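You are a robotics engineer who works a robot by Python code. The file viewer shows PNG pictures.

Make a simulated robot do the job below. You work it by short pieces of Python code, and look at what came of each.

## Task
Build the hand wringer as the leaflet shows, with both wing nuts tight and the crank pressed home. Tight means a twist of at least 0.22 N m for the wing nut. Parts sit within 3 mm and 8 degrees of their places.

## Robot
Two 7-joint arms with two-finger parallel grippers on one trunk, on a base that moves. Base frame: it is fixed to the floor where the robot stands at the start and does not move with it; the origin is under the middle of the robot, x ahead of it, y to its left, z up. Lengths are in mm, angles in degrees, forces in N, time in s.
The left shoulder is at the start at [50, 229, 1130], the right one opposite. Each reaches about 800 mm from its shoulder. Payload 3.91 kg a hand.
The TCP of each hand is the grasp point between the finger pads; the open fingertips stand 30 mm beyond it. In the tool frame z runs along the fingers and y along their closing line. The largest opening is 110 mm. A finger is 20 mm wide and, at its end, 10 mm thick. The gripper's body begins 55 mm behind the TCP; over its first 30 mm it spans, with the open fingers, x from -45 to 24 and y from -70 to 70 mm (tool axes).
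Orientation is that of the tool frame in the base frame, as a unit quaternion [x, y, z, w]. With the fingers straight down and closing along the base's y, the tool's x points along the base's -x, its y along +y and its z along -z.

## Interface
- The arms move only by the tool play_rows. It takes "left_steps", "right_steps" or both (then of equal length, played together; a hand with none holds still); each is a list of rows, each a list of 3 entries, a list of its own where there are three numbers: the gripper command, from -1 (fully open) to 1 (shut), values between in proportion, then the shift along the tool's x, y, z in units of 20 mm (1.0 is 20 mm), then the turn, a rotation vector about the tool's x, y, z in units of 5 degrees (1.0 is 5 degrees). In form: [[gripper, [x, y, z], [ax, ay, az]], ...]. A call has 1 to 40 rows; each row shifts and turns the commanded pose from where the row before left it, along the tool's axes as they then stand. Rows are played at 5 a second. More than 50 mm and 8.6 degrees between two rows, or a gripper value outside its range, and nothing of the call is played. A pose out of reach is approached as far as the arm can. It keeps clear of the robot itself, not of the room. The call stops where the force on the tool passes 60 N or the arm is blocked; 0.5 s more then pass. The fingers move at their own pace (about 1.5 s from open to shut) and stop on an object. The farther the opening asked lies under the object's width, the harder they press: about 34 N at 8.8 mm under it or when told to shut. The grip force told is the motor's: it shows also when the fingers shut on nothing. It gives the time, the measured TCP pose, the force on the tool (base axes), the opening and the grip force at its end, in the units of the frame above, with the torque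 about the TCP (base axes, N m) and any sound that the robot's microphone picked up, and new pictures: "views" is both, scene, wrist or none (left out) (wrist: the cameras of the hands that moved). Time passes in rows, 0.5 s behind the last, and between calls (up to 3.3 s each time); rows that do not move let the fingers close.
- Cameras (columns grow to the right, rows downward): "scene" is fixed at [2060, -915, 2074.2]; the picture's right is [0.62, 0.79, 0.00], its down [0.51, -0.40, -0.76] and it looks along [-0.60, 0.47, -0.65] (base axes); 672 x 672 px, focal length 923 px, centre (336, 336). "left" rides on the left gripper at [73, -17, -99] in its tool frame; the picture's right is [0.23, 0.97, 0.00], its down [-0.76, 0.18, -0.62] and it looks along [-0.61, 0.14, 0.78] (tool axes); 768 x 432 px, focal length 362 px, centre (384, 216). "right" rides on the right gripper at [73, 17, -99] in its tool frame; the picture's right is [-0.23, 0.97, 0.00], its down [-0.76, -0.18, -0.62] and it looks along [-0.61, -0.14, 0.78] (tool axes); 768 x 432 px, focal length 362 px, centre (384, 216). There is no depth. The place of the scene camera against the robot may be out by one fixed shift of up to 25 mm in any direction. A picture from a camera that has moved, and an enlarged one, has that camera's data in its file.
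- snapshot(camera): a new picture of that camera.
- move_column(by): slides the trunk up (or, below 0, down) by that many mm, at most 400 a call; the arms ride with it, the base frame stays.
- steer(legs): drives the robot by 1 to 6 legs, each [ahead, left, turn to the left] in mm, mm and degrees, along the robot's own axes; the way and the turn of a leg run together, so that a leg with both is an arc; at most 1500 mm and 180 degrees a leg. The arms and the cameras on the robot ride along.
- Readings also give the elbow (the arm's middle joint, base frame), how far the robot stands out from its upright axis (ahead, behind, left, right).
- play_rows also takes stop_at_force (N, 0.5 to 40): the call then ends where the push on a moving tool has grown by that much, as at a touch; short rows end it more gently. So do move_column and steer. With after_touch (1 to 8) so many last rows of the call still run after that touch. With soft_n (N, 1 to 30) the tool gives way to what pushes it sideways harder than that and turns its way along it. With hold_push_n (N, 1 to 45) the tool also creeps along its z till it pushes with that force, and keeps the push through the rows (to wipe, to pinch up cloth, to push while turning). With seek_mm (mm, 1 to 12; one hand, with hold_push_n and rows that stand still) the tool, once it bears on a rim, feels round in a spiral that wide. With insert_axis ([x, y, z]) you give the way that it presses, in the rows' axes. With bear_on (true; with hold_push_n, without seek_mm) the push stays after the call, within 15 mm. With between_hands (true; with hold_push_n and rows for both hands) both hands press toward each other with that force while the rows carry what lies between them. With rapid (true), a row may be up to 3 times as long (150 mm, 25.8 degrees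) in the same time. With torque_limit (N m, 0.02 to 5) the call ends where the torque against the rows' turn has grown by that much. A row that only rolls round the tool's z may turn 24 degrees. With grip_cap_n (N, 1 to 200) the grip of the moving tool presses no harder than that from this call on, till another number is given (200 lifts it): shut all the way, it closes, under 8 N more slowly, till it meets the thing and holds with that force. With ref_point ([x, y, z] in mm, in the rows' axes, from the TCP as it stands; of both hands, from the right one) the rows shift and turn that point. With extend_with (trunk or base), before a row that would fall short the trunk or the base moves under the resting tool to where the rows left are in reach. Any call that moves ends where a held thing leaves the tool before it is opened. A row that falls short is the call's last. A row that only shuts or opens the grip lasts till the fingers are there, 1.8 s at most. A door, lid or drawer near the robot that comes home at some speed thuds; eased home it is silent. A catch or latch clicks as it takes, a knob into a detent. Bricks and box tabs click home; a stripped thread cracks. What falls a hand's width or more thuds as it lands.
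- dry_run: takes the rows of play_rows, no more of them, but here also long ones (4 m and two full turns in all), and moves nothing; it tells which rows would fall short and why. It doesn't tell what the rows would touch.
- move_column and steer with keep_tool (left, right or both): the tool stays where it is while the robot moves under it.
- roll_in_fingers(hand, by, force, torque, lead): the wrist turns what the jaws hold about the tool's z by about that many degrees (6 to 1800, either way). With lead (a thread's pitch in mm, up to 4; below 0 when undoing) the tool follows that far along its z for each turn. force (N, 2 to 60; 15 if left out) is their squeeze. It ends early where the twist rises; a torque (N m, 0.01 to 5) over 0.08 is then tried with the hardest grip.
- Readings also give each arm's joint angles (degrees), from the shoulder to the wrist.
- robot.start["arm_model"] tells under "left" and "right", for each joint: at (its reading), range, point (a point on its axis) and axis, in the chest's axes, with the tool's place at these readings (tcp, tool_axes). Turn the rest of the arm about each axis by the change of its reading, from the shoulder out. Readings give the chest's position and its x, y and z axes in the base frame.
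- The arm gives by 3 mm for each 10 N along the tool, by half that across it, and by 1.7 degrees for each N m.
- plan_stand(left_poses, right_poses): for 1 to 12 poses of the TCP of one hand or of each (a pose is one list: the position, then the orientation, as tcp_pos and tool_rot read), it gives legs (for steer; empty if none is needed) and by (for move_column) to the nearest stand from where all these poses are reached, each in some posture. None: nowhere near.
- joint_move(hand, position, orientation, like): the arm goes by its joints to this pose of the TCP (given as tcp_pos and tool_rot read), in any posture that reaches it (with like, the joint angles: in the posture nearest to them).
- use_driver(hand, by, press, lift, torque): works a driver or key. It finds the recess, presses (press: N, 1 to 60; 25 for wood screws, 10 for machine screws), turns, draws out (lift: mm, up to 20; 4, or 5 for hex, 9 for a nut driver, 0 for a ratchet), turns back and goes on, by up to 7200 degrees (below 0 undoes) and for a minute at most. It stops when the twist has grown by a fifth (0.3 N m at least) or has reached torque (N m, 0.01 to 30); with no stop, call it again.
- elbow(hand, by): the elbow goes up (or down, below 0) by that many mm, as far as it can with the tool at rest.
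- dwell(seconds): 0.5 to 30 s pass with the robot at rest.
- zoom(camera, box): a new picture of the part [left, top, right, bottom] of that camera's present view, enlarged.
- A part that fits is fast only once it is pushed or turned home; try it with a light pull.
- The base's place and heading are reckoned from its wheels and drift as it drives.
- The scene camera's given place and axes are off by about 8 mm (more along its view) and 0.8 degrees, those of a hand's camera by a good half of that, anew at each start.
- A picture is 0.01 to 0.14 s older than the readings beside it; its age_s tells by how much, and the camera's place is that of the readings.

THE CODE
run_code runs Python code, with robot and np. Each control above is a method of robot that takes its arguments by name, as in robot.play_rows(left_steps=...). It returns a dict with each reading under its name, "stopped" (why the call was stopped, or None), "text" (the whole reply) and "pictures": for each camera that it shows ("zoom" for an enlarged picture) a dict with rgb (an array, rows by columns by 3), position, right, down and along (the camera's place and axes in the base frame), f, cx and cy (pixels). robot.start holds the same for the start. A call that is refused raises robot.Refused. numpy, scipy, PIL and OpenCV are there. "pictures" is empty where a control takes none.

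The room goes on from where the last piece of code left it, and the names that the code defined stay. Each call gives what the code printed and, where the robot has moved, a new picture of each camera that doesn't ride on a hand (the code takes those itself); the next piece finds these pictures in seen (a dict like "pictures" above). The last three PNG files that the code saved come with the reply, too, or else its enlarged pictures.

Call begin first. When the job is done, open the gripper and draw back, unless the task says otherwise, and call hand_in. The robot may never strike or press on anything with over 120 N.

Request:
begin()

```text
The code runs in /workdir/runs/start0.
clock: 0.0
left_tcp_pos: [469.5, 96.7, 1093.2]
left_tool_rot: [0.0, 1.0, 0.0, 0.001]
left_force: [0.0, -0.1, -0.7]
left_ft_torque: [0.01, 0.01, -0.02]
left_width: 110.1
left_finger_force: 0.1
left_joint angles: [101.7, 25.9, -78.4, 88.4, -79.6, 106.7, -115.0]
left_elbow: [329.3, 344.4, 1194.0]
right_tcp_pos: [374.1, -307.0, 1094.8]
right_tool_rot: [0.001, 1.0, 0.0, 0.0]
right_force: [-0.9, 1.2, 0.1]
right_ft_torque: [0.01, 0.03, -0.01]
right_width: 110.0
right_finger_force: 0.1
right_joint angles: [-18.7, 125.4, 31.7, 113.5, -56.0, 84.5, -142.6]
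right_elbow: [129.2, -475.5, 1301.7]
trunk travel left (down, up): [-350.0, 153.0]
robot x, y, heading: [2.7, -0.5, 0.1]
stands out: [514.0, 295.0, 413.0, 550.0]
chest position: [-0.4, 0.5, 1129.6]
chest axes: [[1.0, 0.0, 0.0], [0.0, 1.0, 0.0], [0.0, 0.0, 1.0]]
at 0 s; pictures: scene
```

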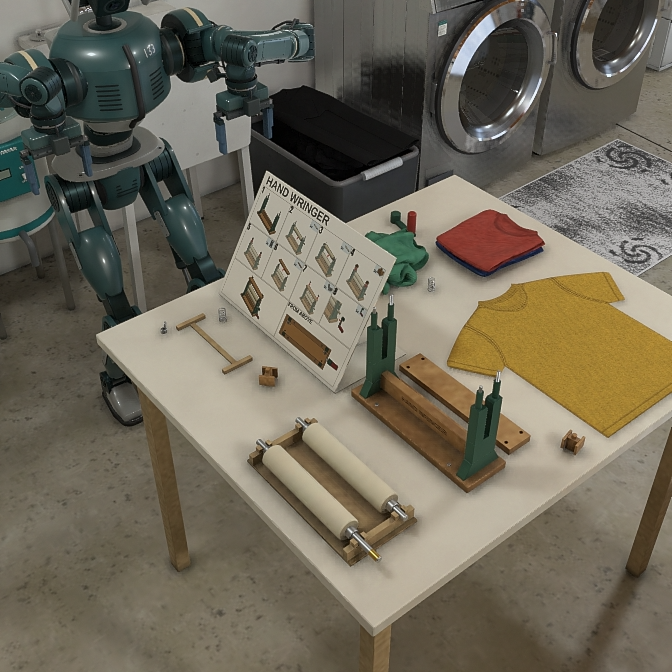

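```python
import pickle
from PIL import Image
print(robot.start.keys())
print(robot.start['arm_model'])
def save(p,name):
    Image.fromarray(np.asarray(p['rgb']).astype(np.uint8)).save(name)
r=robot.zoom(camera='scene',box=[215,165,395,395])
print(r['text'])
p=r['pictures']['zoom']; print(p['rgb'].shape, {k:v for k,v in p.items() if k!='rgb'})
save(p,'a.png')
r=robot.zoom(camera='scene',box=[235,170,345,280]); save(r['pictures']['zoom'],'b.png')
r=robot.zoom(camera='scene',box=[290,230,400,340]); save(r['pictures']['zoom'],'c.png')
```

```text
dict_keys(['stopped', 'text', 'clock', 'left_tcp_pos', 'left_tool_rot', 'left_force', 'left_ft_torque', 'left_width', 'left_finger_force', 'left_joint angles', 'left_elbow', 'right_tcp_pos', 'right_tool_rot', 'right_force', 'right_ft_torque', 'right_width', 'right_finger_force', 'right_joint angles', 'right_elbow', 'trunk travel left (down, up)', 'robot x, y, heading', 'stands out', 'chest position', 'chest axes', 'pictures', 'arm_model'])
{'left': {'at': [101.71, 25.94, -78.43, 88.35, -79.58, 106.73, -114.99], 'range': [[-66.0, 170.0], [-23.0, 147.0], [-147.0, 147.0], [2.0, 144.0], [-164.0, 164.0], [-115.0, 115.0], [-172.0, 172.0]], 'point': [[50.0, 164.6, 0.0], [50.0, 229.0, 0.0], [131.9, 269.7, 17.0], [330.6, 347.0, 62.2], [386.7, 272.9, 93.4], [469.2, 95.8, 152.2], [469.2, 95.8, 97.2]], 'axis': [[0.0, -1.0, 0.0], [-0.2029, 0.0, 0.9792], [-0.8806, -0.4374, -0.1824], [0.2847, -0.1804, -0.9415], [-0.4041, 0.868, -0.2885], [0.9065, 0.4223, 0.001], [-0.0012, 0.0002, 1.0]], 'slides': [False, False, False, False, False, False, False], 'tcp': [469.4, 95.8, -37.8], 'tool_axes': [[-1.0, 0.0001, -0.0012], [0.0001, 1.0, -0.0002], [0.0012, -0.0002, -1.0]]}, 'right': {'at': [-18.68, 125.41, 31.71, 113.5, -56.02, 84.45, -142.58], 'range': [[-66.0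, 170.0], [-23.0, 147.0], [-147.0, 147.0], [2.0, 144.0], [-164.0, 164.0], [-115.0, 115.0], [-172.0, 172.0]], 'point': [[50.0, -164.6, 0.0], [50.0, -229.0, 0.0], [67.3, -304.8, 51.0], [126.4, -475.6, 172.8], [213.2, -430.1, 174.7], [374.6, -306.8, 155.0], [374.6, -306.8, 100.0]], 'axis': [[0.0, -1.0, 0.0], [-0.9473, 0.0, 0.3203], [0.1856, -0.815, 0.5489], [-0.2758, 0.4929, 0.8252], [0.7909, 0.6043, -0.0966], [-0.6072, 0.7946, -0.0003], [0.0002, -0.0001, -1.0]], 'slides': [False, False, False, False, False, False, False], 'tcp': [374.6, -306.8, -35.0], 'tool_axes': [[-1.0, 0.0005, -0.0002], [0.0005, 1.0, -0.0001], [0.0002, -0.0001, -1.0]]}}
2.92 times; it has an f, cx and cy of its own
(672, 672, 3) {'position': array([2060. , -915. , 2074.2]), 'right': array([0.6194, 0.7851, 0.    ]), 'down': array([ 0.5065, -0.3996, -0.764 ]), 'along': array([-0.5998,  0.4732, -0.6452]), 'f': 2697.2, 'cx': 426.6, 'cy': 499.6, 'age_s': 0.053}
at 0 s; pictures: a.png, b.png, c.png
```

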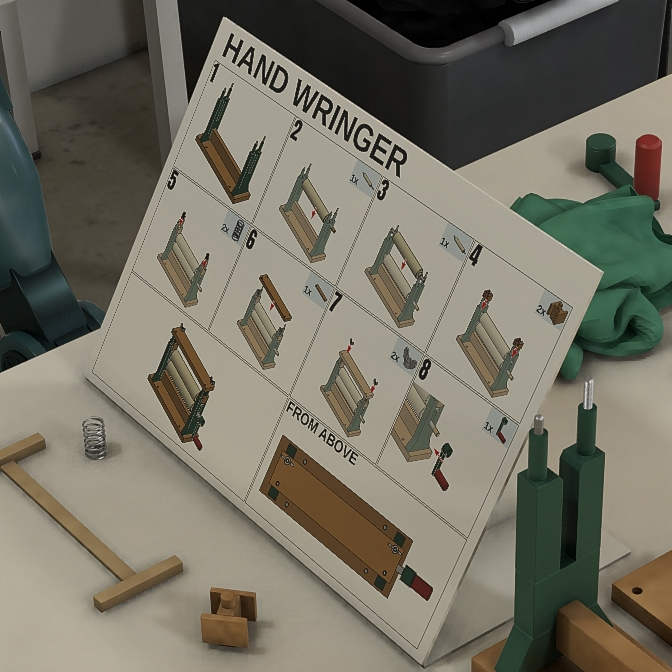

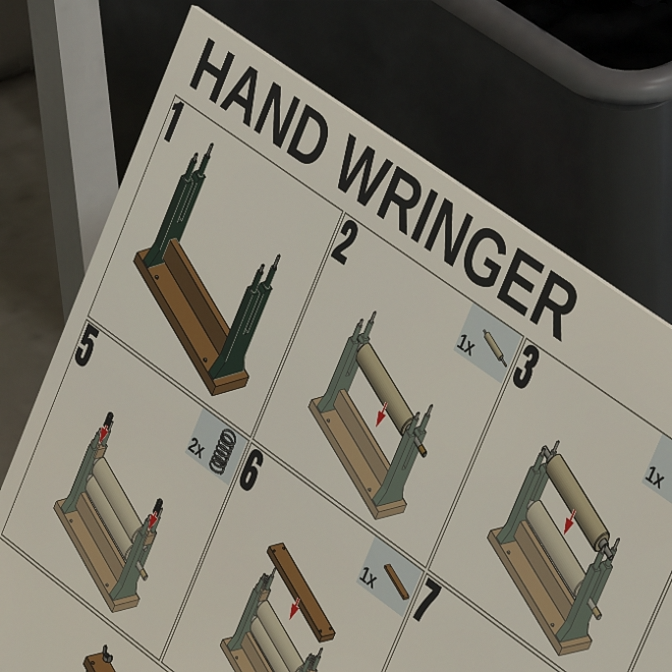

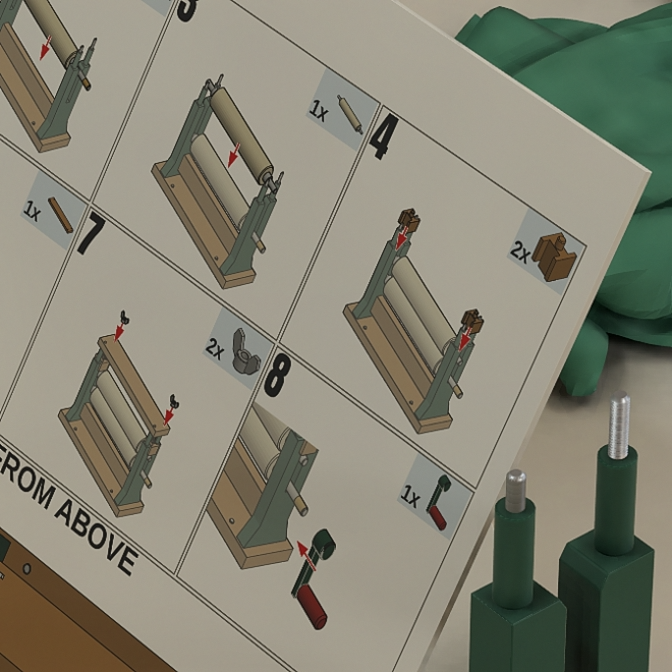

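```python
r=robot.zoom(camera='scene',box=[222,230,322,330]); save(r['pictures']['zoom'],'a.png')
r=robot.zoom(camera='scene',box=[268,285,368,385]); save(r['pictures']['zoom'],'b.png')
r=robot.zoom(camera='scene',box=[340,280,560,500]); save(r['pictures']['zoom'],'c.png')
```

```text
at 0 s; pictures: a.png, b.png, c.png
```

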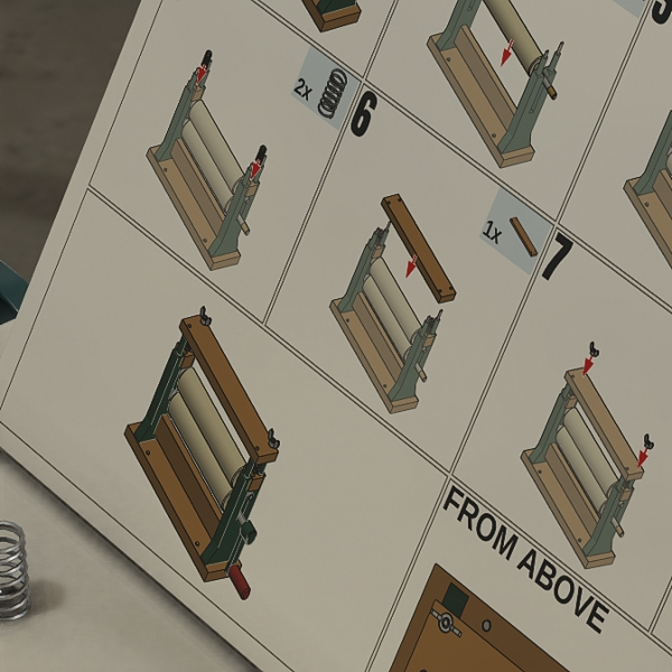

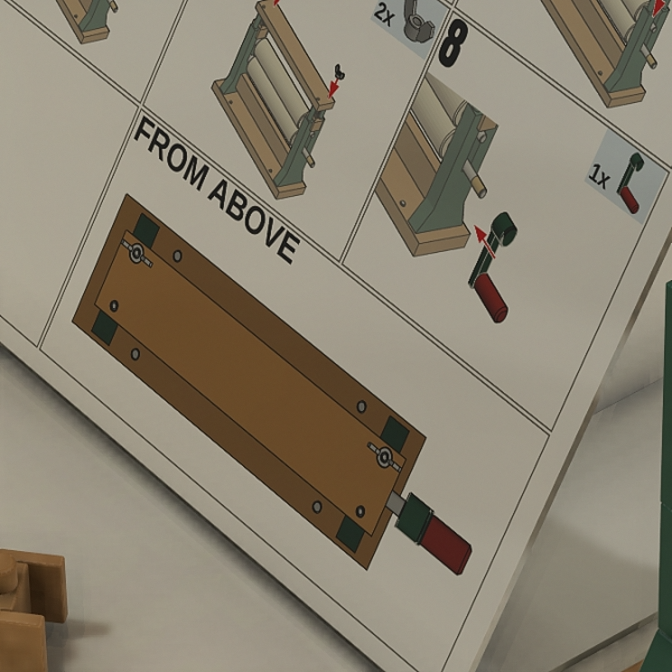

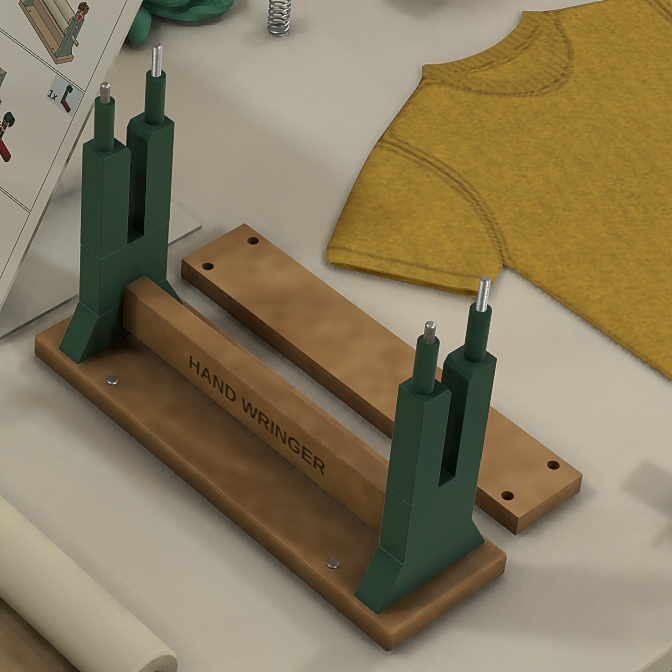

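```python
r=robot.zoom(camera='scene',box=[240,395,430,585]); save(r['pictures']['zoom'],'a.png')
r=robot.zoom(camera='scene',box=[145,275,295,425]); save(r['pictures']['zoom'],'b.png')
r=robot.zoom(camera='scene',box=[340,190,480,330]); save(r['pictures']['zoom'],'c.png')
```

```text
at 0 s; pictures: a.png, b.png, c.png
```

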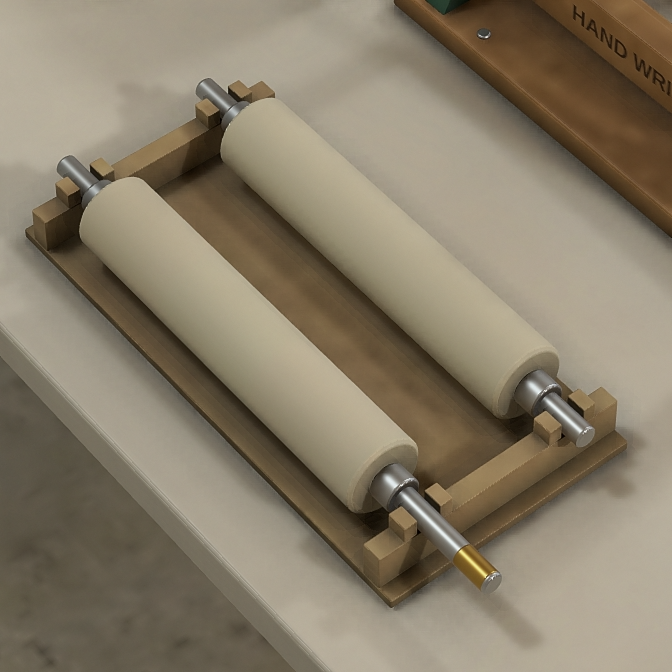

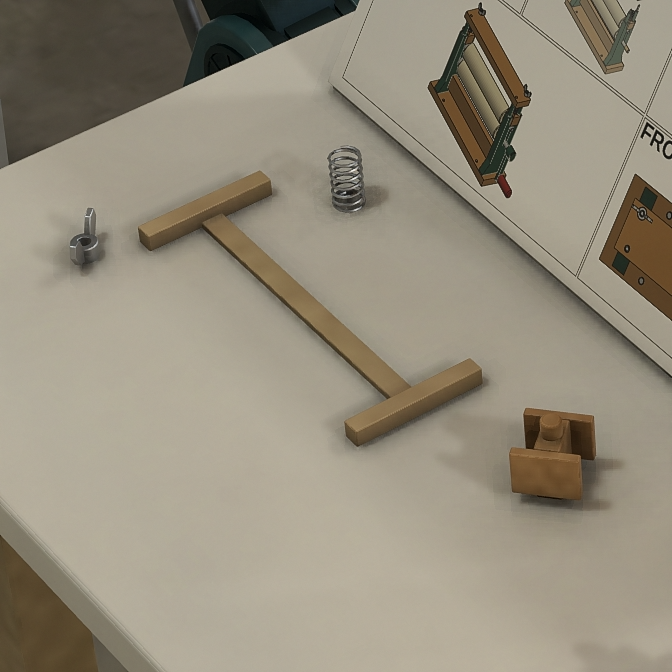

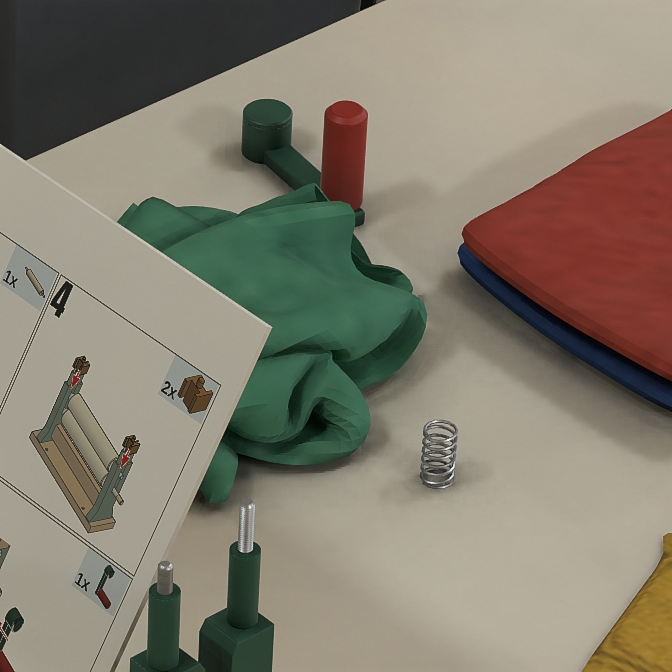

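```python
from scipy.spatial.transform import Rotation as Rot
import cv2
np.set_printoptions(precision=1,suppress=True,linewidth=150)
def ray(p,u,v):
    d=np.array(p['along'])+np.array(p['right'])*(u-p['cx'])/p['f']+np.array(p['down'])*(v-p['cy'])/p['f']
    return np.array(p['position'],float), d/np.linalg.norm(d)
def onz(p,u,v,z):
    o,d=ray(p,u,v); return o+d*(z-o[2])/d[2]
def proj(p,X):
    q=np.array(X,float)-np.array(p['position']); z=q@np.array(p['along'])
    return np.array([p['cx']+p['f']*(q@np.array(p['right']))/z, p['cy']+p['f']*(q@np.array(p['down']))/z])
def tri(obs):
    A=np.zeros((3,3)); b=np.zeros(3)
    for p,u,v in obs:
        o,d=ray(p,u,v); M=np.eye(3)-np.outer(d,d); A+=M; b+=M@o
    X=np.linalg.solve(A,b)
    return X,[np.round(proj(p,X)-[u,v],1).tolist() for p,u,v in obs]
S0=robot.start['pictures']['scene']
l=robot.snapshot(camera='left'); print(l['text']); L0=l['pictures']['left']; save(L0,'a.png')
l=robot.snapshot(camera='right'); R0=l['pictures']['right']; save(R0,'b.png')
print({k:v for k,v in L0.items() if k!='rgb'})
r=robot.zoom(camera='scene',box=[520,390,630,500]); save(r['pictures']['zoom'],'c.png')
for z in (700,750,800,850,900):
    print(z,[onz(S0,u,v,z) for u,v in [(97,335),(374,627),(455,175)]])
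```

```text
taken
{'position': array([ 395.2,   80.1, 1190.5]), 'right': array([-0.2,  1. , -0. ]), 'down': array([0.8, 0.2, 0.6]), 'along': array([ 0.6,  0.1, -0.8]), 'f': 362.3, 'cx': 384.0, 'cy': 216.0, 'age_s': 0.03}
700 [array([ 437.7, -338.4,  700. ]), array([1416.9, -326.3,  700. ]), array([427.2, 813.8, 700. ])]
750 [array([ 496.7, -359.4,  750. ]), array([1440.3, -347.7,  750. ]), array([486.7, 750.9, 750. ])]
800 [array([ 555.8, -380.3,  800. ]), array([1463.7, -369.1,  800. ]), array([546.1, 688. , 800. ])]
850 [array([ 614.8, -401.3,  850. ]), array([1487.1, -390.6,  850. ]), array([605.5, 625.1, 850. ])]
900 [array([ 673.8, -422.3,  900. ]), array([1510.5, -412. ,  900. ]), array([664.9, 562.2, 900. ])]
at 0 s; pictures: a.png, b.png, c.png
```

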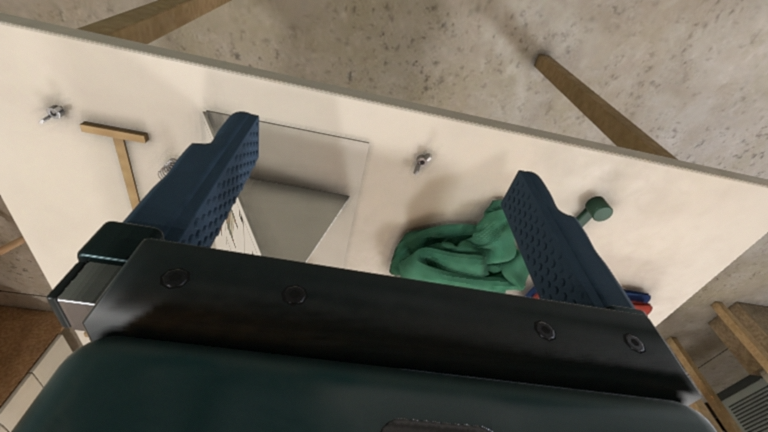

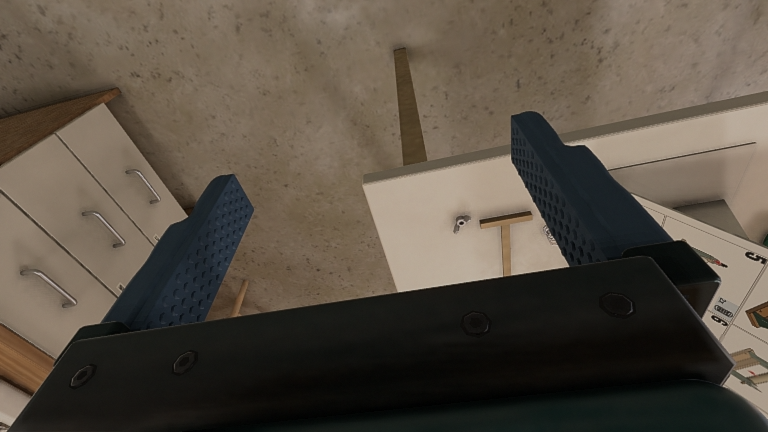

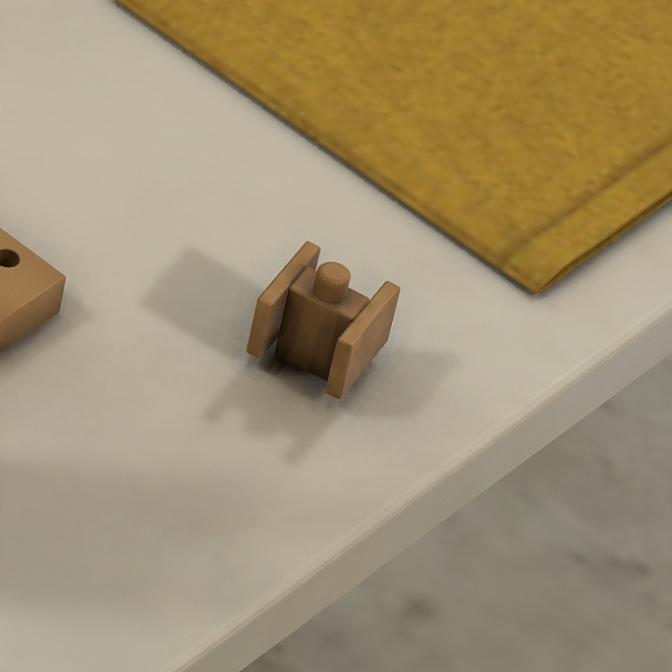

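```python
print(tri([(S0,163.5,330),(L0,56,111),(R0,462,222)]))
print(tri([(L0,56,111),(R0,462,222)]))
print(tri([(S0,97,335),(R0,363,183)]))
print(tri([(S0,395.6,212.5),(L0,602,212)]))
for z in (760,):
    for n,(u,v) in dict(c1=(97,335),c2=(374,627),c3=(455,175),nut1=(163.5,331),spr1=(223,321),blk1=(268,383),spr2=(431.5,290),blk2=(572,450),crankhub=(396,222),b1=(351.5,395),b2=(467,492),b3=(505,466),
        bar1=(399,370),bar2=(420,358),bar3=(530,441),bar4=(509,454),tray1=(247,461),tray2=(351,566),tray3=(417,521),leaf1=(220,295),leaf2=(334,392)).items():
        print(n,onz(S0,u,v,z))
    print(onz(L0,424,160,z))
```

```text
(array([ 637.7, -254.9,  799.9]), [[4.0, 1.1], [-12.0, -1.8], [0.7, -2.9]])
(array([ 648.4, -254.8,  788.1]), [[-1.4, 2.8], [0.1, -2.4]])
(array([ 550.5, -377.1,  795.2]), [[0.6, -0.1], [-0.9, -0.1]])
(array([611.6, 418.1, 821.4]), [[0.2, -0.2], [-0.5, -0.4]])
c1 [ 508.5 -363.5  760. ]
c2 [1445. -352.  760.]
c3 [498.5 738.4 760. ]
nut1 [ 587.5 -241.2  760. ]
spr1 [ 639.8 -118.3  760. ]
blk1 [ 869.6 -156.1  760. ]
spr2 [845.7 328.2 760. ]
blk2 [1386.6  194.9  760. ]
crankhub [575.9 453.4 760. ]
b1 [1005.2  -42.4  760. ]
b2 [1336.4  -37.4  760. ]
b3 [1335.3   63.8  760. ]
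bar1 [1008.2   84.4  760. ]
bar2 [1007.4  145.1  760. ]
bar3 [1320.3  149.   760. ]
bar4 [1318.8   92.1  760. ]
tray1 [1022.7 -312.2  760. ]
tray2 [1330.9 -307.2  760. ]
tray3 [1329.1 -154.4  760. ]
leaf1 [554.8 -71.6 760. ]
leaf2 [976. -65. 760.]
[623.8 188.2 760. ]
at 0 s; pictures: none, as the robot has not moved
```

```python
np.set_printoptions(precision=2,suppress=True,linewidth=150)
ST={}
def upd(r):
    for k,v in r.items():
        if k not in('pictures','text'): ST[k]=v
    return r
upd(robot.start)
GR={'left':-1.0,'right':-1.0}
def pose(h): return np.array(ST[h+'_tcp_pos'],float),Rot.from_quat(ST[h+'_tool_rot'])
def Rdown(yaw=0,tilt=0,side=0):
    # yaw: heading of the hand (deg; camera on the side opposite to it); tilt>0: fingers lean toward the heading
    return Rot.from_euler('z',yaw,degrees=True)*Rot.from_euler('y',-tilt,degrees=True)*Rot.from_euler('x',side,degrees=True)*Rot.from_quat([0,1,0,0])
def g_of(w): return float(np.clip(1-2*w/110.,-1,1))
def mkrows(p0,R0,p1,R1,g,step=30,astep=7,n=None):
    d=np.array(p1,float)-p0; rv=(R0.inv()*R1).as_rotvec()
    if n is None: n=max(1,int(np.ceil(np.linalg.norm(d)/step)),int(np.ceil(np.degrees(np.linalg.norm(rv))/astep)))
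    rows=[];R=R0
    for i in range(n):
        rows.append([g,(R.inv().apply(d/n)/20).tolist(),(np.degrees(rv)/n/5).tolist()])
        R=R*Rot.from_rotvec(rv/n)
    return rows
def brief(h,r=None):
    p,R=pose(h)
    print(h,'p',p,'z',R.apply([0,0,1]).round(3).tolist(),'y',R.apply([0,1,0]).round(3).tolist(),'F',ST[h+'_force'],'T',ST[h+'_ft_torque'],'w',ST[h+'_width'],'gf',ST[h+'_finger_force'],'| stop:',ST.get('stopped'))
def play(h,rows,**kw):
    r=None
    for i in range(0,len(rows),40):
        r=upd(robot.play_rows(**{h+'_steps':rows[i:i+40]},**kw))
        if r['stopped']: break
    return r
def goto(h,p=None,R=None,g=None,step=30,astep=7,tail=0,quiet=False,**kw):
    p0,R0=pose(h)
    if p is None:p=p0
    if R is None:R=R0
    if g is not None: GR[h]=g
    rows=mkrows(p0,R0,p,R,GR[h],step,astep)+[[GR[h],[0,0,0],[0,0,0]]]*tail
    r=play(h,rows,**kw)
    if not quiet:
        brief(h); p1,R1=pose(h); print('   err',p1-np.array(p),round(np.degrees((R1.inv()*R).magnitude()),2))
    return r
def dry(h,p,R):
    p0,R0=pose(h); rows=mkrows(p0,R0,p,R,GR[h],45,8)
    r=robot.dry_run(**{h+'_steps':rows[:40]}); print(r['text']); return r
def snap(h,name=None):
    r=robot.snapshot(camera=h); p=r['pictures'][h]
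    if h!='scene': p['tp'],p['tR']=pose(h); p['hand']=h
    if name: save(p,name)
    return p
def zoom(h,box,name=None):
    r=robot.zoom(camera=h,box=[int(b) for b in box]); p=r['pictures']['zoom']
    if h!='scene': p['tp'],p['tR']=pose(h); p['hand']=h
    if name: save(p,name)
    return p
print(onz(R0,118,90,0),onz(R0,188,210,0),onz(R0,400,48,0),onz(R0,246,280,0),onz(L0,540,57,0))
for uv in [(0,672),(0,400),(672,672),(336,672),(672,400),(180,568),(635,572),(120,420)]: print(uv,onz(S0,*uv,0))
z=zoom('scene',[0,0,440,440],'a.png')
print(robot.plan_stand(left_poses=[[1050,-10,1000]+Rdown(90).as_quat().tolist()],right_poses=[[1330,-10,1000]+Rdown(90).as_quat().tolist()]))
```

```text
[  513.18 -1240.42     0.  ] [ 1014.46 -1293.17     0.  ] [ 596.82 -308.26    0.  ] [ 1468.54 -1256.82     0.  ] [594.78 622.84   0.  ]
(0, 672) [ 620.17 -820.58    0.  ]
(0, 400) [-287.39 -440.36    0.  ]
(672, 672) [1633.08  463.3     0.  ]
(336, 672) [1126.63 -178.64    0.  ]
(672, 400) [1052.09 1257.46    0.  ]
(180, 568) [ 630.  -320.1    0. ]
(635, 572) [1394.4   628.17    0.  ]
(120, 420) [  32.47 -180.32    0.  ]
{'stopped': None, 'text': 'legs: [[1125.0, -525.0, 0.0], [0.0, 0.0, 90.0]]\nby: 0.0', 'legs': [[1125.0, -525.0, 0.0], [0.0, 0.0, 90.0]], 'by': 0.0, 'pictures': {}}
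at 0 s; pictures: scene, a.png
```

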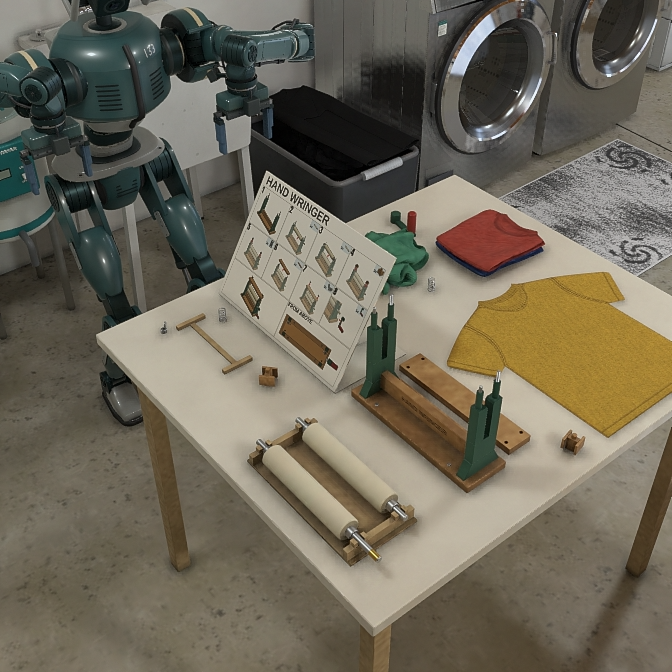

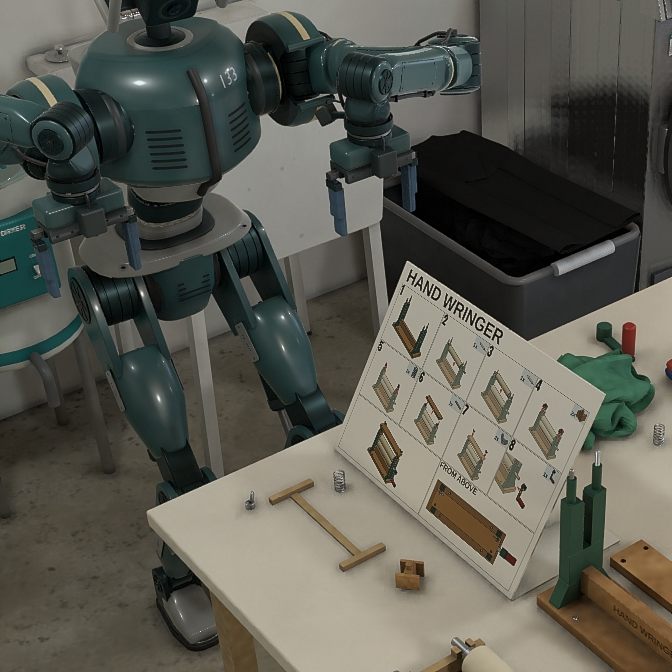

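```python
def onplane(p,u,v,ax,val):
    o,d=ray(p,u,v); return o+d*(val-o[ax])/d[ax]
TZ=792
for n,(u,v) in dict(c1=(97,335),c2=(374,627),c3=(455,175),nut1=(163.5,331),spr1=(223,321),blk1=(268,383),spr2=(431.5,290),blk2=(572,450),crankhub=(396,222),b1=(351.5,397),b2=(467,493),b3=(505,467),
        bar1=(399,371),bar3=(530,441),bar4=(509,454),tray1=(247,461),tray2=(351,566),tray3=(417,521),leaf1=(220,295),leaf2=(334,392),leaf3=(406,356)).items():
        print(n,onz(S0,u,v,TZ))
a=onz(S0,220,295,TZ); b=onz(S0,334,392,TZ)
print('leaf top',onplane(S0,266,171,0,a[0]),onplane(S0,396,258,0,b[0]))
for x in (1050,1060,1070): print('stud',onplane(S0,391.5,294.5,0,x),onplane(S0,374.5,307,0,x))
for x in (1320,1330,1340): print('stud',onplane(S0,499,371,0,x),onplane(S0,481,385,0,x))
print(onz(L0,424,160,TZ+3))
```

```text
c1 [ 546.33 -376.98  792.  ]
c2 [1459.94 -365.72  792.  ]
c3 [536.55 698.1  792.  ]
nut1 [ 623.36 -257.62  792.  ]
spr1 [ 674.34 -137.73  792.  ]
blk1 [ 898.61 -174.6   792.  ]
spr2 [875.3  297.91 792.  ]
blk2 [1403.04  167.84  792.  ]
crankhub [612.   420.06 792.  ]
b1 [1035.37  -67.22  792.  ]
b2 [1355.69  -60.37  792.  ]
b3 [1354.69   38.16  792.  ]
bar1 [1036.15   58.07  792.  ]
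bar3 [1338.36  123.12  792.  ]
bar4 [1336.8    67.55  792.  ]
tray1 [1047.91 -326.85  792.  ]
tray2 [1348.65 -322.03  792.  ]
tray3 [1346.93 -172.94  792.  ]
leaf1 [591.43 -92.11 792.  ]
leaf2 [1002.38  -85.73  792.  ]
leaf3 [1010.09  100.43  792.  ]
leaf top [ 591.43   51.23 1061.04] [1002.38   64.75 1054.66]
stud [1050.     13.95 1020.16] [1050.    -27.23 1010.57]
stud [1060.      4.75 1030.59] [1060.    -36.02 1021.1 ]
stud [1070.     -4.44 1041.03] [1070.    -44.81 1031.63]
stud [1320.     21.97 1015.54] [1320.    -19.93 1007.29]
stud [1330.      9.31 1029.84] [1330.    -32.03 1021.71]
stud [1340.     -3.35 1044.15] [1340.    -44.13 1036.13]
[605.18 179.44 795.  ]
at 0 s; pictures: none, as the robot has not moved
```

```python
goto('left',[430,260,1190],Rdown(0))
goto('right',[374,-307,1190],Rdown(0))
r=upd(robot.steer(legs=[[250,50,0]])); print(r['text'])
L1=snap('left','a.png')
```

```text
left p [ 430.8  259.5 1189.9] z [-0.0, -0.002, -1.0] y [0.002, 1.0, -0.002] F [0.6, -0.5, 0.4] T [0.0, -0.01, 0.0] w 110.1 gf 0.0 | stop: None
   err [ 0.8 -0.5 -0.1] 0.16
right p [ 374.9 -307.  1191. ] z [0.0, 0.0, -1.0] y [0.002, 1.0, 0.0] F [0.4, -0.3, -0.4] T [-0.02, -0.01, -0.01] w 110.0 gf 0.1 | stop: None
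   err [0.9 0.  1. ] 0.11
clock: 5.3
left_tcp_pos: [681.2, 309.6, 1188.9]
left_tool_rot: [0.001, 1.0, 0.0, 0.001]
left_force: [-0.2, 0.3, -0.5]
left_ft_torque: [0.01, 0.02, 0.03]
left_width: 110.1
left_finger_force: 0.0
left_joint angles: [131.3, 47.9, -101.6, 91.2, -61.8, 108.5, -134.8]
left_elbow: [471.7, 498.3, 1275.8]
right_tcp_pos: [626.9, -256.1, 1188.6]
right_tool_rot: [0.001, 1.0, 0.0, 0.0]
right_force: [0.4, -0.1, -0.8]
right_ft_torque: [0.01, 0.0, 0.02]
right_width: 110.0
right_finger_force: 0.0
right_joint angles: [-14.1, 130.9, 37.0, 101.6, -47.4, 96.5, -147.2]
right_elbow: [366.2, -403.3, 1332.7]
trunk travel left (down, up): [-350.0, 153.0]
robot x, y, heading: [245.6, 55.7, 0.2]
stands out: [479.0, 295.0, 513.0, 530.0]
chest position: [252.7, 50.9, 1129.0]
chest axes: [[1.0, -0.0015, -0.0002], [0.0015, 1.0, 0.0], [0.0002, 0.0, 1.0]]
at 5 s; pictures: scene, a.png
```

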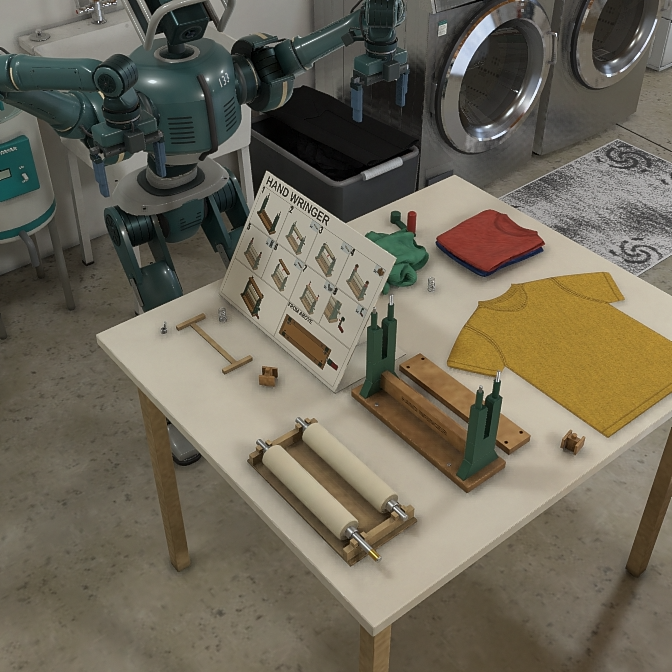

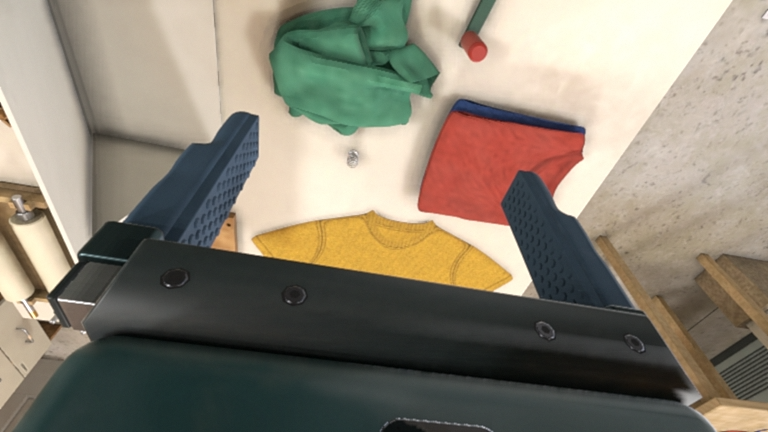

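```python
CAMNOM={'left':np.array([73,-17,-99.]),'right':np.array([73,17,-99.])}
def lookpose(h,T,R,dist):
    # TCP so that T lies on the camera ray 20 deg off the tool's z, at dist from the camera
    d=np.array([-np.sin(np.radians(26)),0.08*(1 if h=='left' else -1),np.cos(np.radians(26))]); d/=np.linalg.norm(d)
    return np.array(T)-R.apply(CAMNOM[h]+d*dist)
calL=[L1]
T=[790,330,800]
for yaw,tilt,side,dist in [(0,0,0,400),(0,-15,0,300),(-35,0,0,320),(-35,15,-10,380),(0,15,0,330),(30,0,10,330),(45,-10,15,380),(0,0,-20,340),(0,0,18,360)]:
    R=Rdown(yaw,tilt,side); p=lookpose('left',T,R,dist); print(yaw,tilt,side,p)
```

```text
0 0 0 [ 688.21  315.1  1059.37]
0 -15 0 [777.83 323.08 979.03]
-35 0 0 [730.37 361.36 987.7 ]
-35 15 -10 [ 682.01  440.81 1007.83]
0 15 0 [670.33 320.68 971.53]
30 0 10 [750.   256.88 992.05]
45 -10 15 [ 806.69  240.14 1042.45]
0 0 -20 [714.43 390.82 996.68]
0 0 18 [ 705.69  249.79 1008.98]
at 5 s; pictures: none, as the robot has not moved
```

```python
for yaw,tilt,side,dist in [(0,0,0,400),(0,-15,0,320),(-35,0,0,320),(-35,15,-10,380),(0,15,0,330),(30,0,10,330),(45,-10,15,380),(0,0,-20,340),(0,0,18,360)]:
    R=Rdown(yaw,tilt,side); p=lookpose('left',T,R,dist)
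    goto('left',p,R,tail=2)
    calL.append(snap('left'))
def sheet(ps,name,cols=3,sc=0.5):
    ims=[cv2.resize(np.asarray(p['rgb'] if isinstance(p,dict) else p).astype(np.uint8),None,fx=sc,fy=sc,interpolation=cv2.INTER_AREA) for p in ps]
    while len(ims)%cols: ims.append(np.zeros_like(ims[0]))
    Image.fromarray(np.vstack([np.hstack(ims[i:i+cols]) for i in range(0,len(ims),cols)])).save(name)
sheet(calL[1:],'a.png')
```

```text
left p [ 690.   314.9 1058.1] z [0.002, -0.0, -1.0] y [0.002, 1.0, 0.0] F [-0.3, -0.4, 0.3] T [0.01, -0.02, 0.0] w 110.1 gf 0.1 | stop: None
   err [ 1.79 -0.2  -1.27] 0.16
left p [774.5 320.1 998.3] z [-0.26, 0.0, -0.966] y [0.002, 1.0, -0.0] F [0.4, -0.6, 0.3] T [0.01, 0.01, 0.01] w 110.1 gf 0.0 | stop: None
   err [ 0.47 -1.38 -0.3 ] 0.13
left p [736.5 356.9 989.9] z [-0.035, 0.009, -0.999] y [0.502, 0.865, -0.009] F [-0.5, 1.0, 0.3] T [-0.01, -0.02, 0.01] w 110.1 gf 0.0 | stop: None
   err [ 6.13 -4.46  2.2 ] 5.29
left p [734.1 360.7 990. ] z [-0.034, -0.001, -0.999] y [0.504, 0.864, -0.018] F [0.6, -0.2, 0.0] T [-0.02, -0.02, -0.01] w 110.1 gf 0.1 | stop: None
   err [ 52.09 -80.11 -17.83] 19.7
left p [671.5 320.2 972. ] z [0.262, 0.004, -0.965] y [-0.004, 1.0, 0.003] F [0.9, 0.5, 0.5] T [-0.02, 0.02, -0.01] w 110.1 gf 0.0 | stop: None
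   err [ 1.17 -0.48  0.47] 0.37
left p [748.5 256.  992.4] z [-0.089, 0.149, -0.985] y [-0.489, 0.855, 0.174] F [0.1, -0.2, -0.5] T [-0.03, 0.03, 0.02] w 110.1 gf 0.0 | stop: None
   err [-1.5  -0.88  0.35] 0.28
left p [ 806.9  242.2 1042. ] z [-0.298, 0.064, -0.952] y [-0.651, 0.716, 0.252] F [-0.3, 0.2, 0.3] T [0.0, -0.05, -0.01] w 110.1 gf 0.1 | stop: None
   err [ 0.21  2.06 -0.45] 0.22
left p [713.1 389.9 996.8] z [0.002, -0.339, -0.941] y [-0.002, 0.941, -0.339] F [0.6, 0.0, -0.6] T [0.0, -0.01, -0.02] w 110.1 gf 0.0 | stop: None
   err [-1.33 -0.92  0.12] 0.25
left p [ 706.8  248.  1011.4] z [0.0, 0.308, -0.951] y [0.002, 0.951, 0.308] F [0.3, -0.3, 0.4] T [-0.02, 0.01, 0.01] w 110.1 gf 0.1 | stop: None
   err [ 1.11 -1.79  2.42] 0.13
at 19 s; pictures: scene, a.png
```

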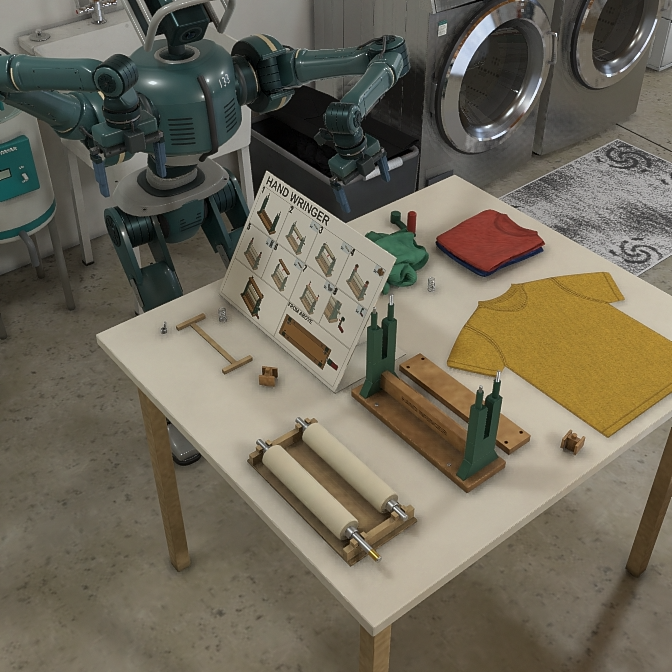

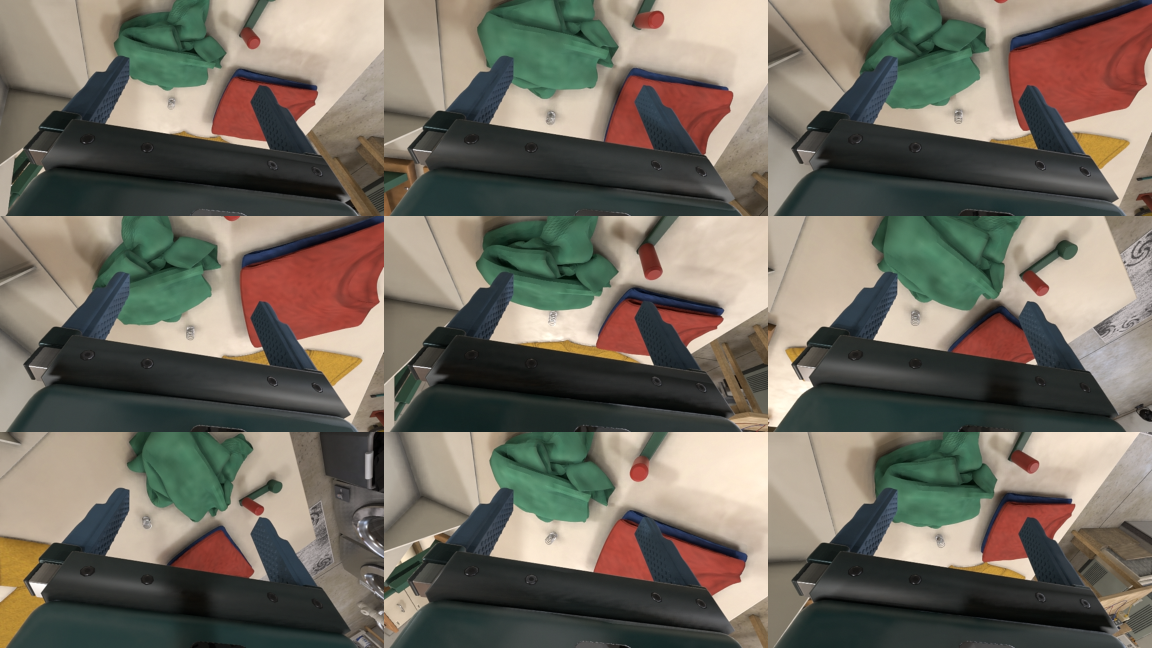

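```python
from scipy.optimize import least_squares
def gmask(h):
    m=np.full((432,768),255,np.uint8)
    if h=='left':
        poly=[(0,432),(35,285),(90,215),(185,138),(240,102),(268,112),(265,165),(225,238),(520,285),(492,205),(512,162),(545,168),(590,220),(650,300),(715,400),(730,432)]
    else:
        poly=[(0,432),(45,345),(110,300),(165,220),(215,165),(245,168),(265,205),(225,310),(555,258),(502,160),(502,108),(540,100),(600,140),(700,235),(735,280),(768,380),(768,432)]
    cv2.fillPoly(m,[np.array(poly,np.int32)],0); return m
sift=cv2.SIFT_create(contrastThreshold=0.01)
def feats(p,mask=None):
    g=cv2.cvtColor(np.asarray(p['rgb']).astype(np.uint8),cv2.COLOR_RGB2GRAY)
    k,d=sift.detectAndCompute(g,mask)
    return np.array([x.pt for x in k])-0.25+0.5,d
def camR(p): 
    M=np.array([p['right'],p['down'],p['along']],float).T; return Rot.from_matrix(M)
def corr(p,x):
    # x: rotation (deg, camera axes) and shift (mm, camera axes)
    R=camR(p); q=dict(p); q['position']=np.array(p['position'])+R.apply(x[3:6]); M=(R*Rot.from_rotvec(np.radians(x[:3]))).as_matrix()
    q['right'],q['down'],q['along']=M[:,0],M[:,1],M[:,2]; return q
def rays(p,uv):
    d=np.array(p['along'])[None]+np.outer((uv[:,0]-p['cx'])/p['f'],p['right'])+np.outer((uv[:,1]-p['cy'])/p['f'],p['down'])
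    return d/np.linalg.norm(d,axis=1)[:,None]
def epi(p,q,a,b):
    t=np.array(q['position'])-np.array(p['position']); da=rays(p,a); db=rays(q,b)
    na=np.cross(t,da); nb=np.cross(t,db)
    e=np.sum(na*db,1)
    return e/np.sqrt(np.sum(na**2,1)+np.sum(nb**2,1))*362
def pairs(ps,h,thr=6):
    F=[feats(p,gmask(h) if abs(p['f']-362)<3 else None) for p in ps]; out=[]; bf=cv2.BFMatcher()
    for i in range(len(ps)):
        for j in range(i+1,len(ps)):
            if np.linalg.norm(np.array(ps[i]['position'])-ps[j]['position'])<25: continue
            m=[a for a,b in bf.knnMatch(F[i][1],F[j][1],k=2) if a.distance<0.72*b.distance]
            if not m: continue
            a=F[i][0][[x.queryIdx for x in m]]; b=F[j][0][[x.trainIdx for x in m]]
            ok=np.abs(epi(ps[i],ps[j],a,b))<thr
            if ok.sum()>2: out.append((i,j,a[ok],b[ok]))
    return out
def fitcam(ps,PR,x0=None):
    def res(x):
        c=[corr(p,x) for p in ps]
        return np.concatenate([epi(c[i],c[j],a,b) for i,j,a,b in PR]+[x[:3]/0.5*0.3,x[3:]/4*0.3])
    x0=np.zeros(6) if x0 is None else x0
    s=least_squares(res,x0,loss='soft_l1',f_scale=0.4)
    print('n',len(s.fun),'med before',np.median(np.abs(res(np.zeros(6)))),'after',np.median(np.abs(s.fun)),'x',s.x,'sd',np.sqrt(np.diag(np.linalg.inv(s.jac.T@s.jac)))*0.5)
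    return s.x
PR=pairs(calL,'left'); print([(i,j,len(a)) for i,j,a,b in PR])
xL=fitcam(calL,PR)
print(calL[1]['position'],calL[1]['tp'],calL[1]['tR'].inv().apply(calL[1]['position']-calL[1]['tp']))
for p in calL: print(p['tR'].inv().apply(p['position']-p['tp']),np.degrees((p['tR'].inv()*camR(p)).as_rotvec()))
```

```text
[(0, 1, 189), (0, 2, 74), (0, 3, 30), (0, 4, 27), (0, 5, 29), (0, 6, 11), (0, 7, 9), (0, 8, 26), (0, 9, 45), (1, 2, 82), (1, 3, 27), (1, 4, 30), (1, 5, 47), (1, 6, 5), (1, 7, 5), (1, 8, 29), (1, 9, 43), (2, 3, 12), (2, 4, 12), (2, 5, 14), (2, 6, 5), (2, 7, 7), (2, 8, 16), (2, 9, 11), (3, 5, 12), (3, 8, 51), (3, 9, 5), (4, 5, 13), (4, 6, 4), (4, 8, 49), (4, 9, 6), (5, 6, 9), (5, 8, 17), (5, 9, 26), (6, 7, 22), (6, 9, 11), (7, 9, 7), (8, 9, 7)]
n 1030 med before 0.7412661983226138 after 0.4757163954631551 x [-0.28  0.1   0.1  -3.72  2.93 -5.83] sd [0.04 0.04 0.05 0.3  0.3  1.03]
[ 616.9  297.1 1155.4] [ 690.   314.9 1058.1] [ 72.87 -17.95 -97.45]
[ 71.47 -17.84 -96.64] [-32.42 -25.81  73.77]
[ 72.87 -17.95 -97.45] [-32.5  -25.87  73.74]
[ 73.04 -16.52 -99.54] [-32.34 -25.7   73.75]
[ 75.33 -17.2  -98.79] [-32.55 -25.71  73.85]
[ 74.45 -16.74 -98.25] [-32.51 -25.92  73.74]
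[ 72.91 -16.21 -98.58] [-32.45 -25.7   73.77]
[ 73.13 -16.82 -96.97] [-32.53 -25.64  73.82]
[ 73.81 -18.37 -97.38] [-32.63 -25.77  73.78]
[ 75.1  -17.31 -97.85] [-32.57 -25.87  73.68]
[ 74.84 -16.78 -96.33] [-32.56 -25.86  73.75]
at 19 s; pictures: none, as the robot has not moved
```

```python
r=robot.snapshot(camera='left'); print(r.keys(), r['pictures']['left']['position'])
for i in range(3):
    r=upd(robot.dwell(seconds=0.5)); print(r['clock'],r['left_tcp_pos'],r['left_tool_rot'],r['chest position'],r['right_tcp_pos'], robot.snapshot(camera='left')['pictures']['left']['position'])
r=goto('left',[720,300,1000],Rdown(0))
print(r['clock'],r['chest position'],robot.snapshot(camera='left')['pictures']['left']['position'])
for i in range(8):
    r=upd(robot.dwell(seconds=0.5)); print(r['clock'],r['left_tcp_pos'],r['left_tool_rot'],r['chest position'],r['right_tcp_pos'], robot.snapshot(camera='left')['pictures']['left']['position'])
```

```text
dict_keys(['stopped', 'text', 'taken', 'pictures']) [ 631.9  202.5 1097.9]
19.8 [706.7, 248.2, 1011.2] [0.001, 0.988, 0.156, 0.0] [252.0, 51.2, 1127.4] [627.2, -256.0, 1188.7] [ 631.8  202.9 1097.9]
20.3 [706.7, 248.3, 1011.2] [0.001, 0.988, 0.156, 0.0] [252.0, 51.2, 1127.4] [627.2, -256.1, 1188.7] [ 631.9  202.9 1097.9]
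20.8 [706.7, 248.3, 1011.3] [0.001, 0.988, 0.156, 0.0] [252.0, 51.2, 1127.4] [627.2, -256.1, 1188.7] [ 631.9  203.  1097.9]
left p [720.5 299.8 997.9] z [-0.002, -0.002, -1.0] y [0.002, 1.0, -0.002] F [-0.8, -1.1, 0.1] T [0.0, 0.01, -0.01] w 110.1 gf 0.0 | stop: None
   err [ 0.5 -0.2 -2.1] 0.2
21.8 [252.0, 51.1, 1127.6] [ 647.   282.9 1096.3]
22.3 [720.8, 299.8, 998.4] [0.001, 1.0, 0.0, -0.002] [252.0, 51.2, 1127.6] [627.2, -256.1, 1188.6] [ 646.2  282.5 1098.2]
22.8 [720.5, 300.7, 998.8] [0.001, 1.0, 0.0, -0.002] [252.0, 51.2, 1127.6] [627.2, -256.0, 1188.7] [ 646.2  282.5 1098.2]
23.3 [720.5, 300.7, 998.7] [0.001, 1.0, 0.0, -0.002] [252.0, 51.2, 1127.6] [627.2, -256.0, 1188.7] [ 646.2  282.5 1098.2]
23.8 [720.5, 300.7, 998.7] [0.001, 1.0, 0.0, -0.002] [252.0, 51.2, 1127.6] [627.2, -256.0, 1188.7] [ 646.2  282.5 1098.1]
24.3 [720.5, 300.7, 998.7] [0.001, 1.0, 0.0, -0.002] [252.0, 51.2, 1127.6] [627.2, -256.0, 1188.7] [ 646.2  282.5 1098.1]
24.8 [720.5, 300.8, 998.7] [0.001, 1.0, 0.0, -0.002] [252.0, 51.2, 1127.6] [627.2, -256.0, 1188.7] [ 646.2  282.5 1098.2]
25.3 [720.5, 300.7, 998.7] [0.001, 1.0, 0.0, -0.002] [252.0, 51.2, 1127.6] [627.2, -256.0, 1188.7] [ 646.2  282.5 1098.2]
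25.8 [720.5, 300.8, 998.7] [0.001, 1.0, 0.0, -0.002] [252.0, 51.2, 1127.6] [627.2, -256.0, 1188.7] [ 646.2  282.5 1098.1]
at 26 s; pictures: scene
```

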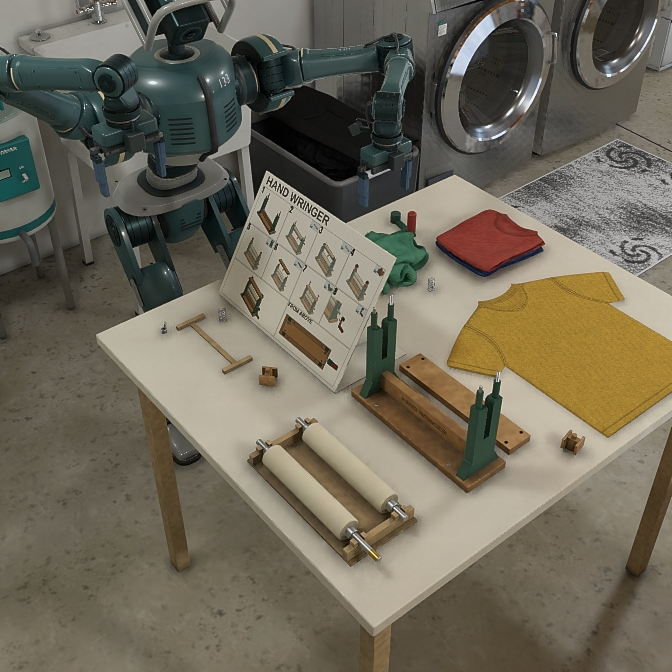

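```python
A=[];B=[];Q=[]
for i in range(12):
    s=0.5 if i%2==0 else -0.5
    r=play('left',[[-1,[0,0,-s],[0,0,0]],[-1,[0,0,0],[0,0,0]]])
    c=robot.snapshot(camera='left')['pictures']['left']
    off=np.array([0,0,10 if i%2==0 else 0])
    A.append(np.array(r['left_tcp_pos'])-off); B.append(c['position']-off); Q.append(np.degrees((Rdown(0).inv()*camR(c)).as_rotvec()))
    print(A[-1],B[-1],r['left_tool_rot'],Q[-1],r['left_joint angles'])
print(np.mean(A,0),np.std(A,0),np.mean(B,0),np.std(B,0),np.std(np.array(A)-B,0),np.std(Q,0))
```

```text
[720.9 299.8 999.1] [ 646.7  282.  1096.4] [0.0, 1.0, 0.0, -0.002] [-32.45 -25.56  73.93] [104.7, 51.1, -96.8, 99.4, -80.1, 93.4, -131.9]
[719.7 300.1 998.7] [ 646.8  283.6 1096.2] [0.001, 1.0, 0.0, -0.002] [-32.37 -25.48  73.87] [103.6, 51.4, -97.1, 99.8, -81.0, 92.3, -131.9]
[720.7 299.6 998.8] [ 647.2  283.7 1096.9] [0.001, 1.0, 0.0, -0.002] [-32.44 -25.58  73.84] [104.5, 51.3, -96.5, 99.4, -80.2, 93.6, -132.0]
[720.1 300.8 998.7] [ 646.2  282.1 1097.3] [0.001, 1.0, 0.001, -0.002] [-32.47 -25.47  73.89] [103.4, 51.4, -96.8, 99.8, -81.1, 92.5, -131.9]
[720.6 299.7 998.9] [ 647.7  283.1 1097.3] [0.0, 1.0, 0.0, -0.002] [-32.43 -25.58  73.91] [104.3, 51.2, -96.2, 99.4, -80.3, 93.7, -132.0]
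[720.7 300.9 997.9] [ 647.   283.4 1096.3] [0.001, 1.0, 0.0, -0.003] [-32.41 -25.67  73.9 ] [103.2, 51.4, -96.6, 99.7, -81.2, 92.6, -131.9]
[719.7 301.2 998.4] [ 647.2  282.3 1097.3] [0.001, 1.0, 0.0, -0.002] [-32.51 -25.68  73.92] [104.1, 51.2, -95.9, 99.4, -80.4, 93.8, -132.0]
[720.1 300.4 998.9] [ 648.   283.7 1097.8] [0.001, 1.0, 0.0, -0.003] [-32.43 -25.49  73.91] [103.0, 51.4, -96.3, 99.7, -81.3, 92.8, -131.9]
[721.4 299.4 998. ] [ 647.5  282.6 1096.9] [0.001, 1.0, 0.0, -0.002] [-32.5  -25.66  73.9 ] [103.8, 51.2, -95.6, 99.4, -80.6, 93.9, -131.9]
[720.5 299.7 998.6] [ 647.2  283.  1095.9] [0.001, 1.0, 0.0, -0.003] [-32.43 -25.42  73.93] [102.7, 51.3, -96.0, 99.7, -81.4, 92.8, -131.8]
[719.7 300.2 998.6] [ 647.2  283.6 1096.2] [0.0, 1.0, 0.0, -0.002] [-32.47 -25.61  73.87] [103.6, 51.2, -95.4, 99.4, -80.7, 94.1, -131.9]
[721.6 300.1 998.5] [ 646.8  282.1 1095.5] [0.0, 1.0, 0.0, -0.003] [-32.46 -25.52  73.91] [102.5, 51.4, -95.7, 99.7, -81.5, 93.0, -131.8]
[720.47 300.16 998.59] [0.61 0.54 0.34] [ 647.12  282.93 1096.67] [0.46 0.65 0.66] [0.76 0.9  0.67] [0.04 0.08 0.03]
at 33 s; pictures: scene
```

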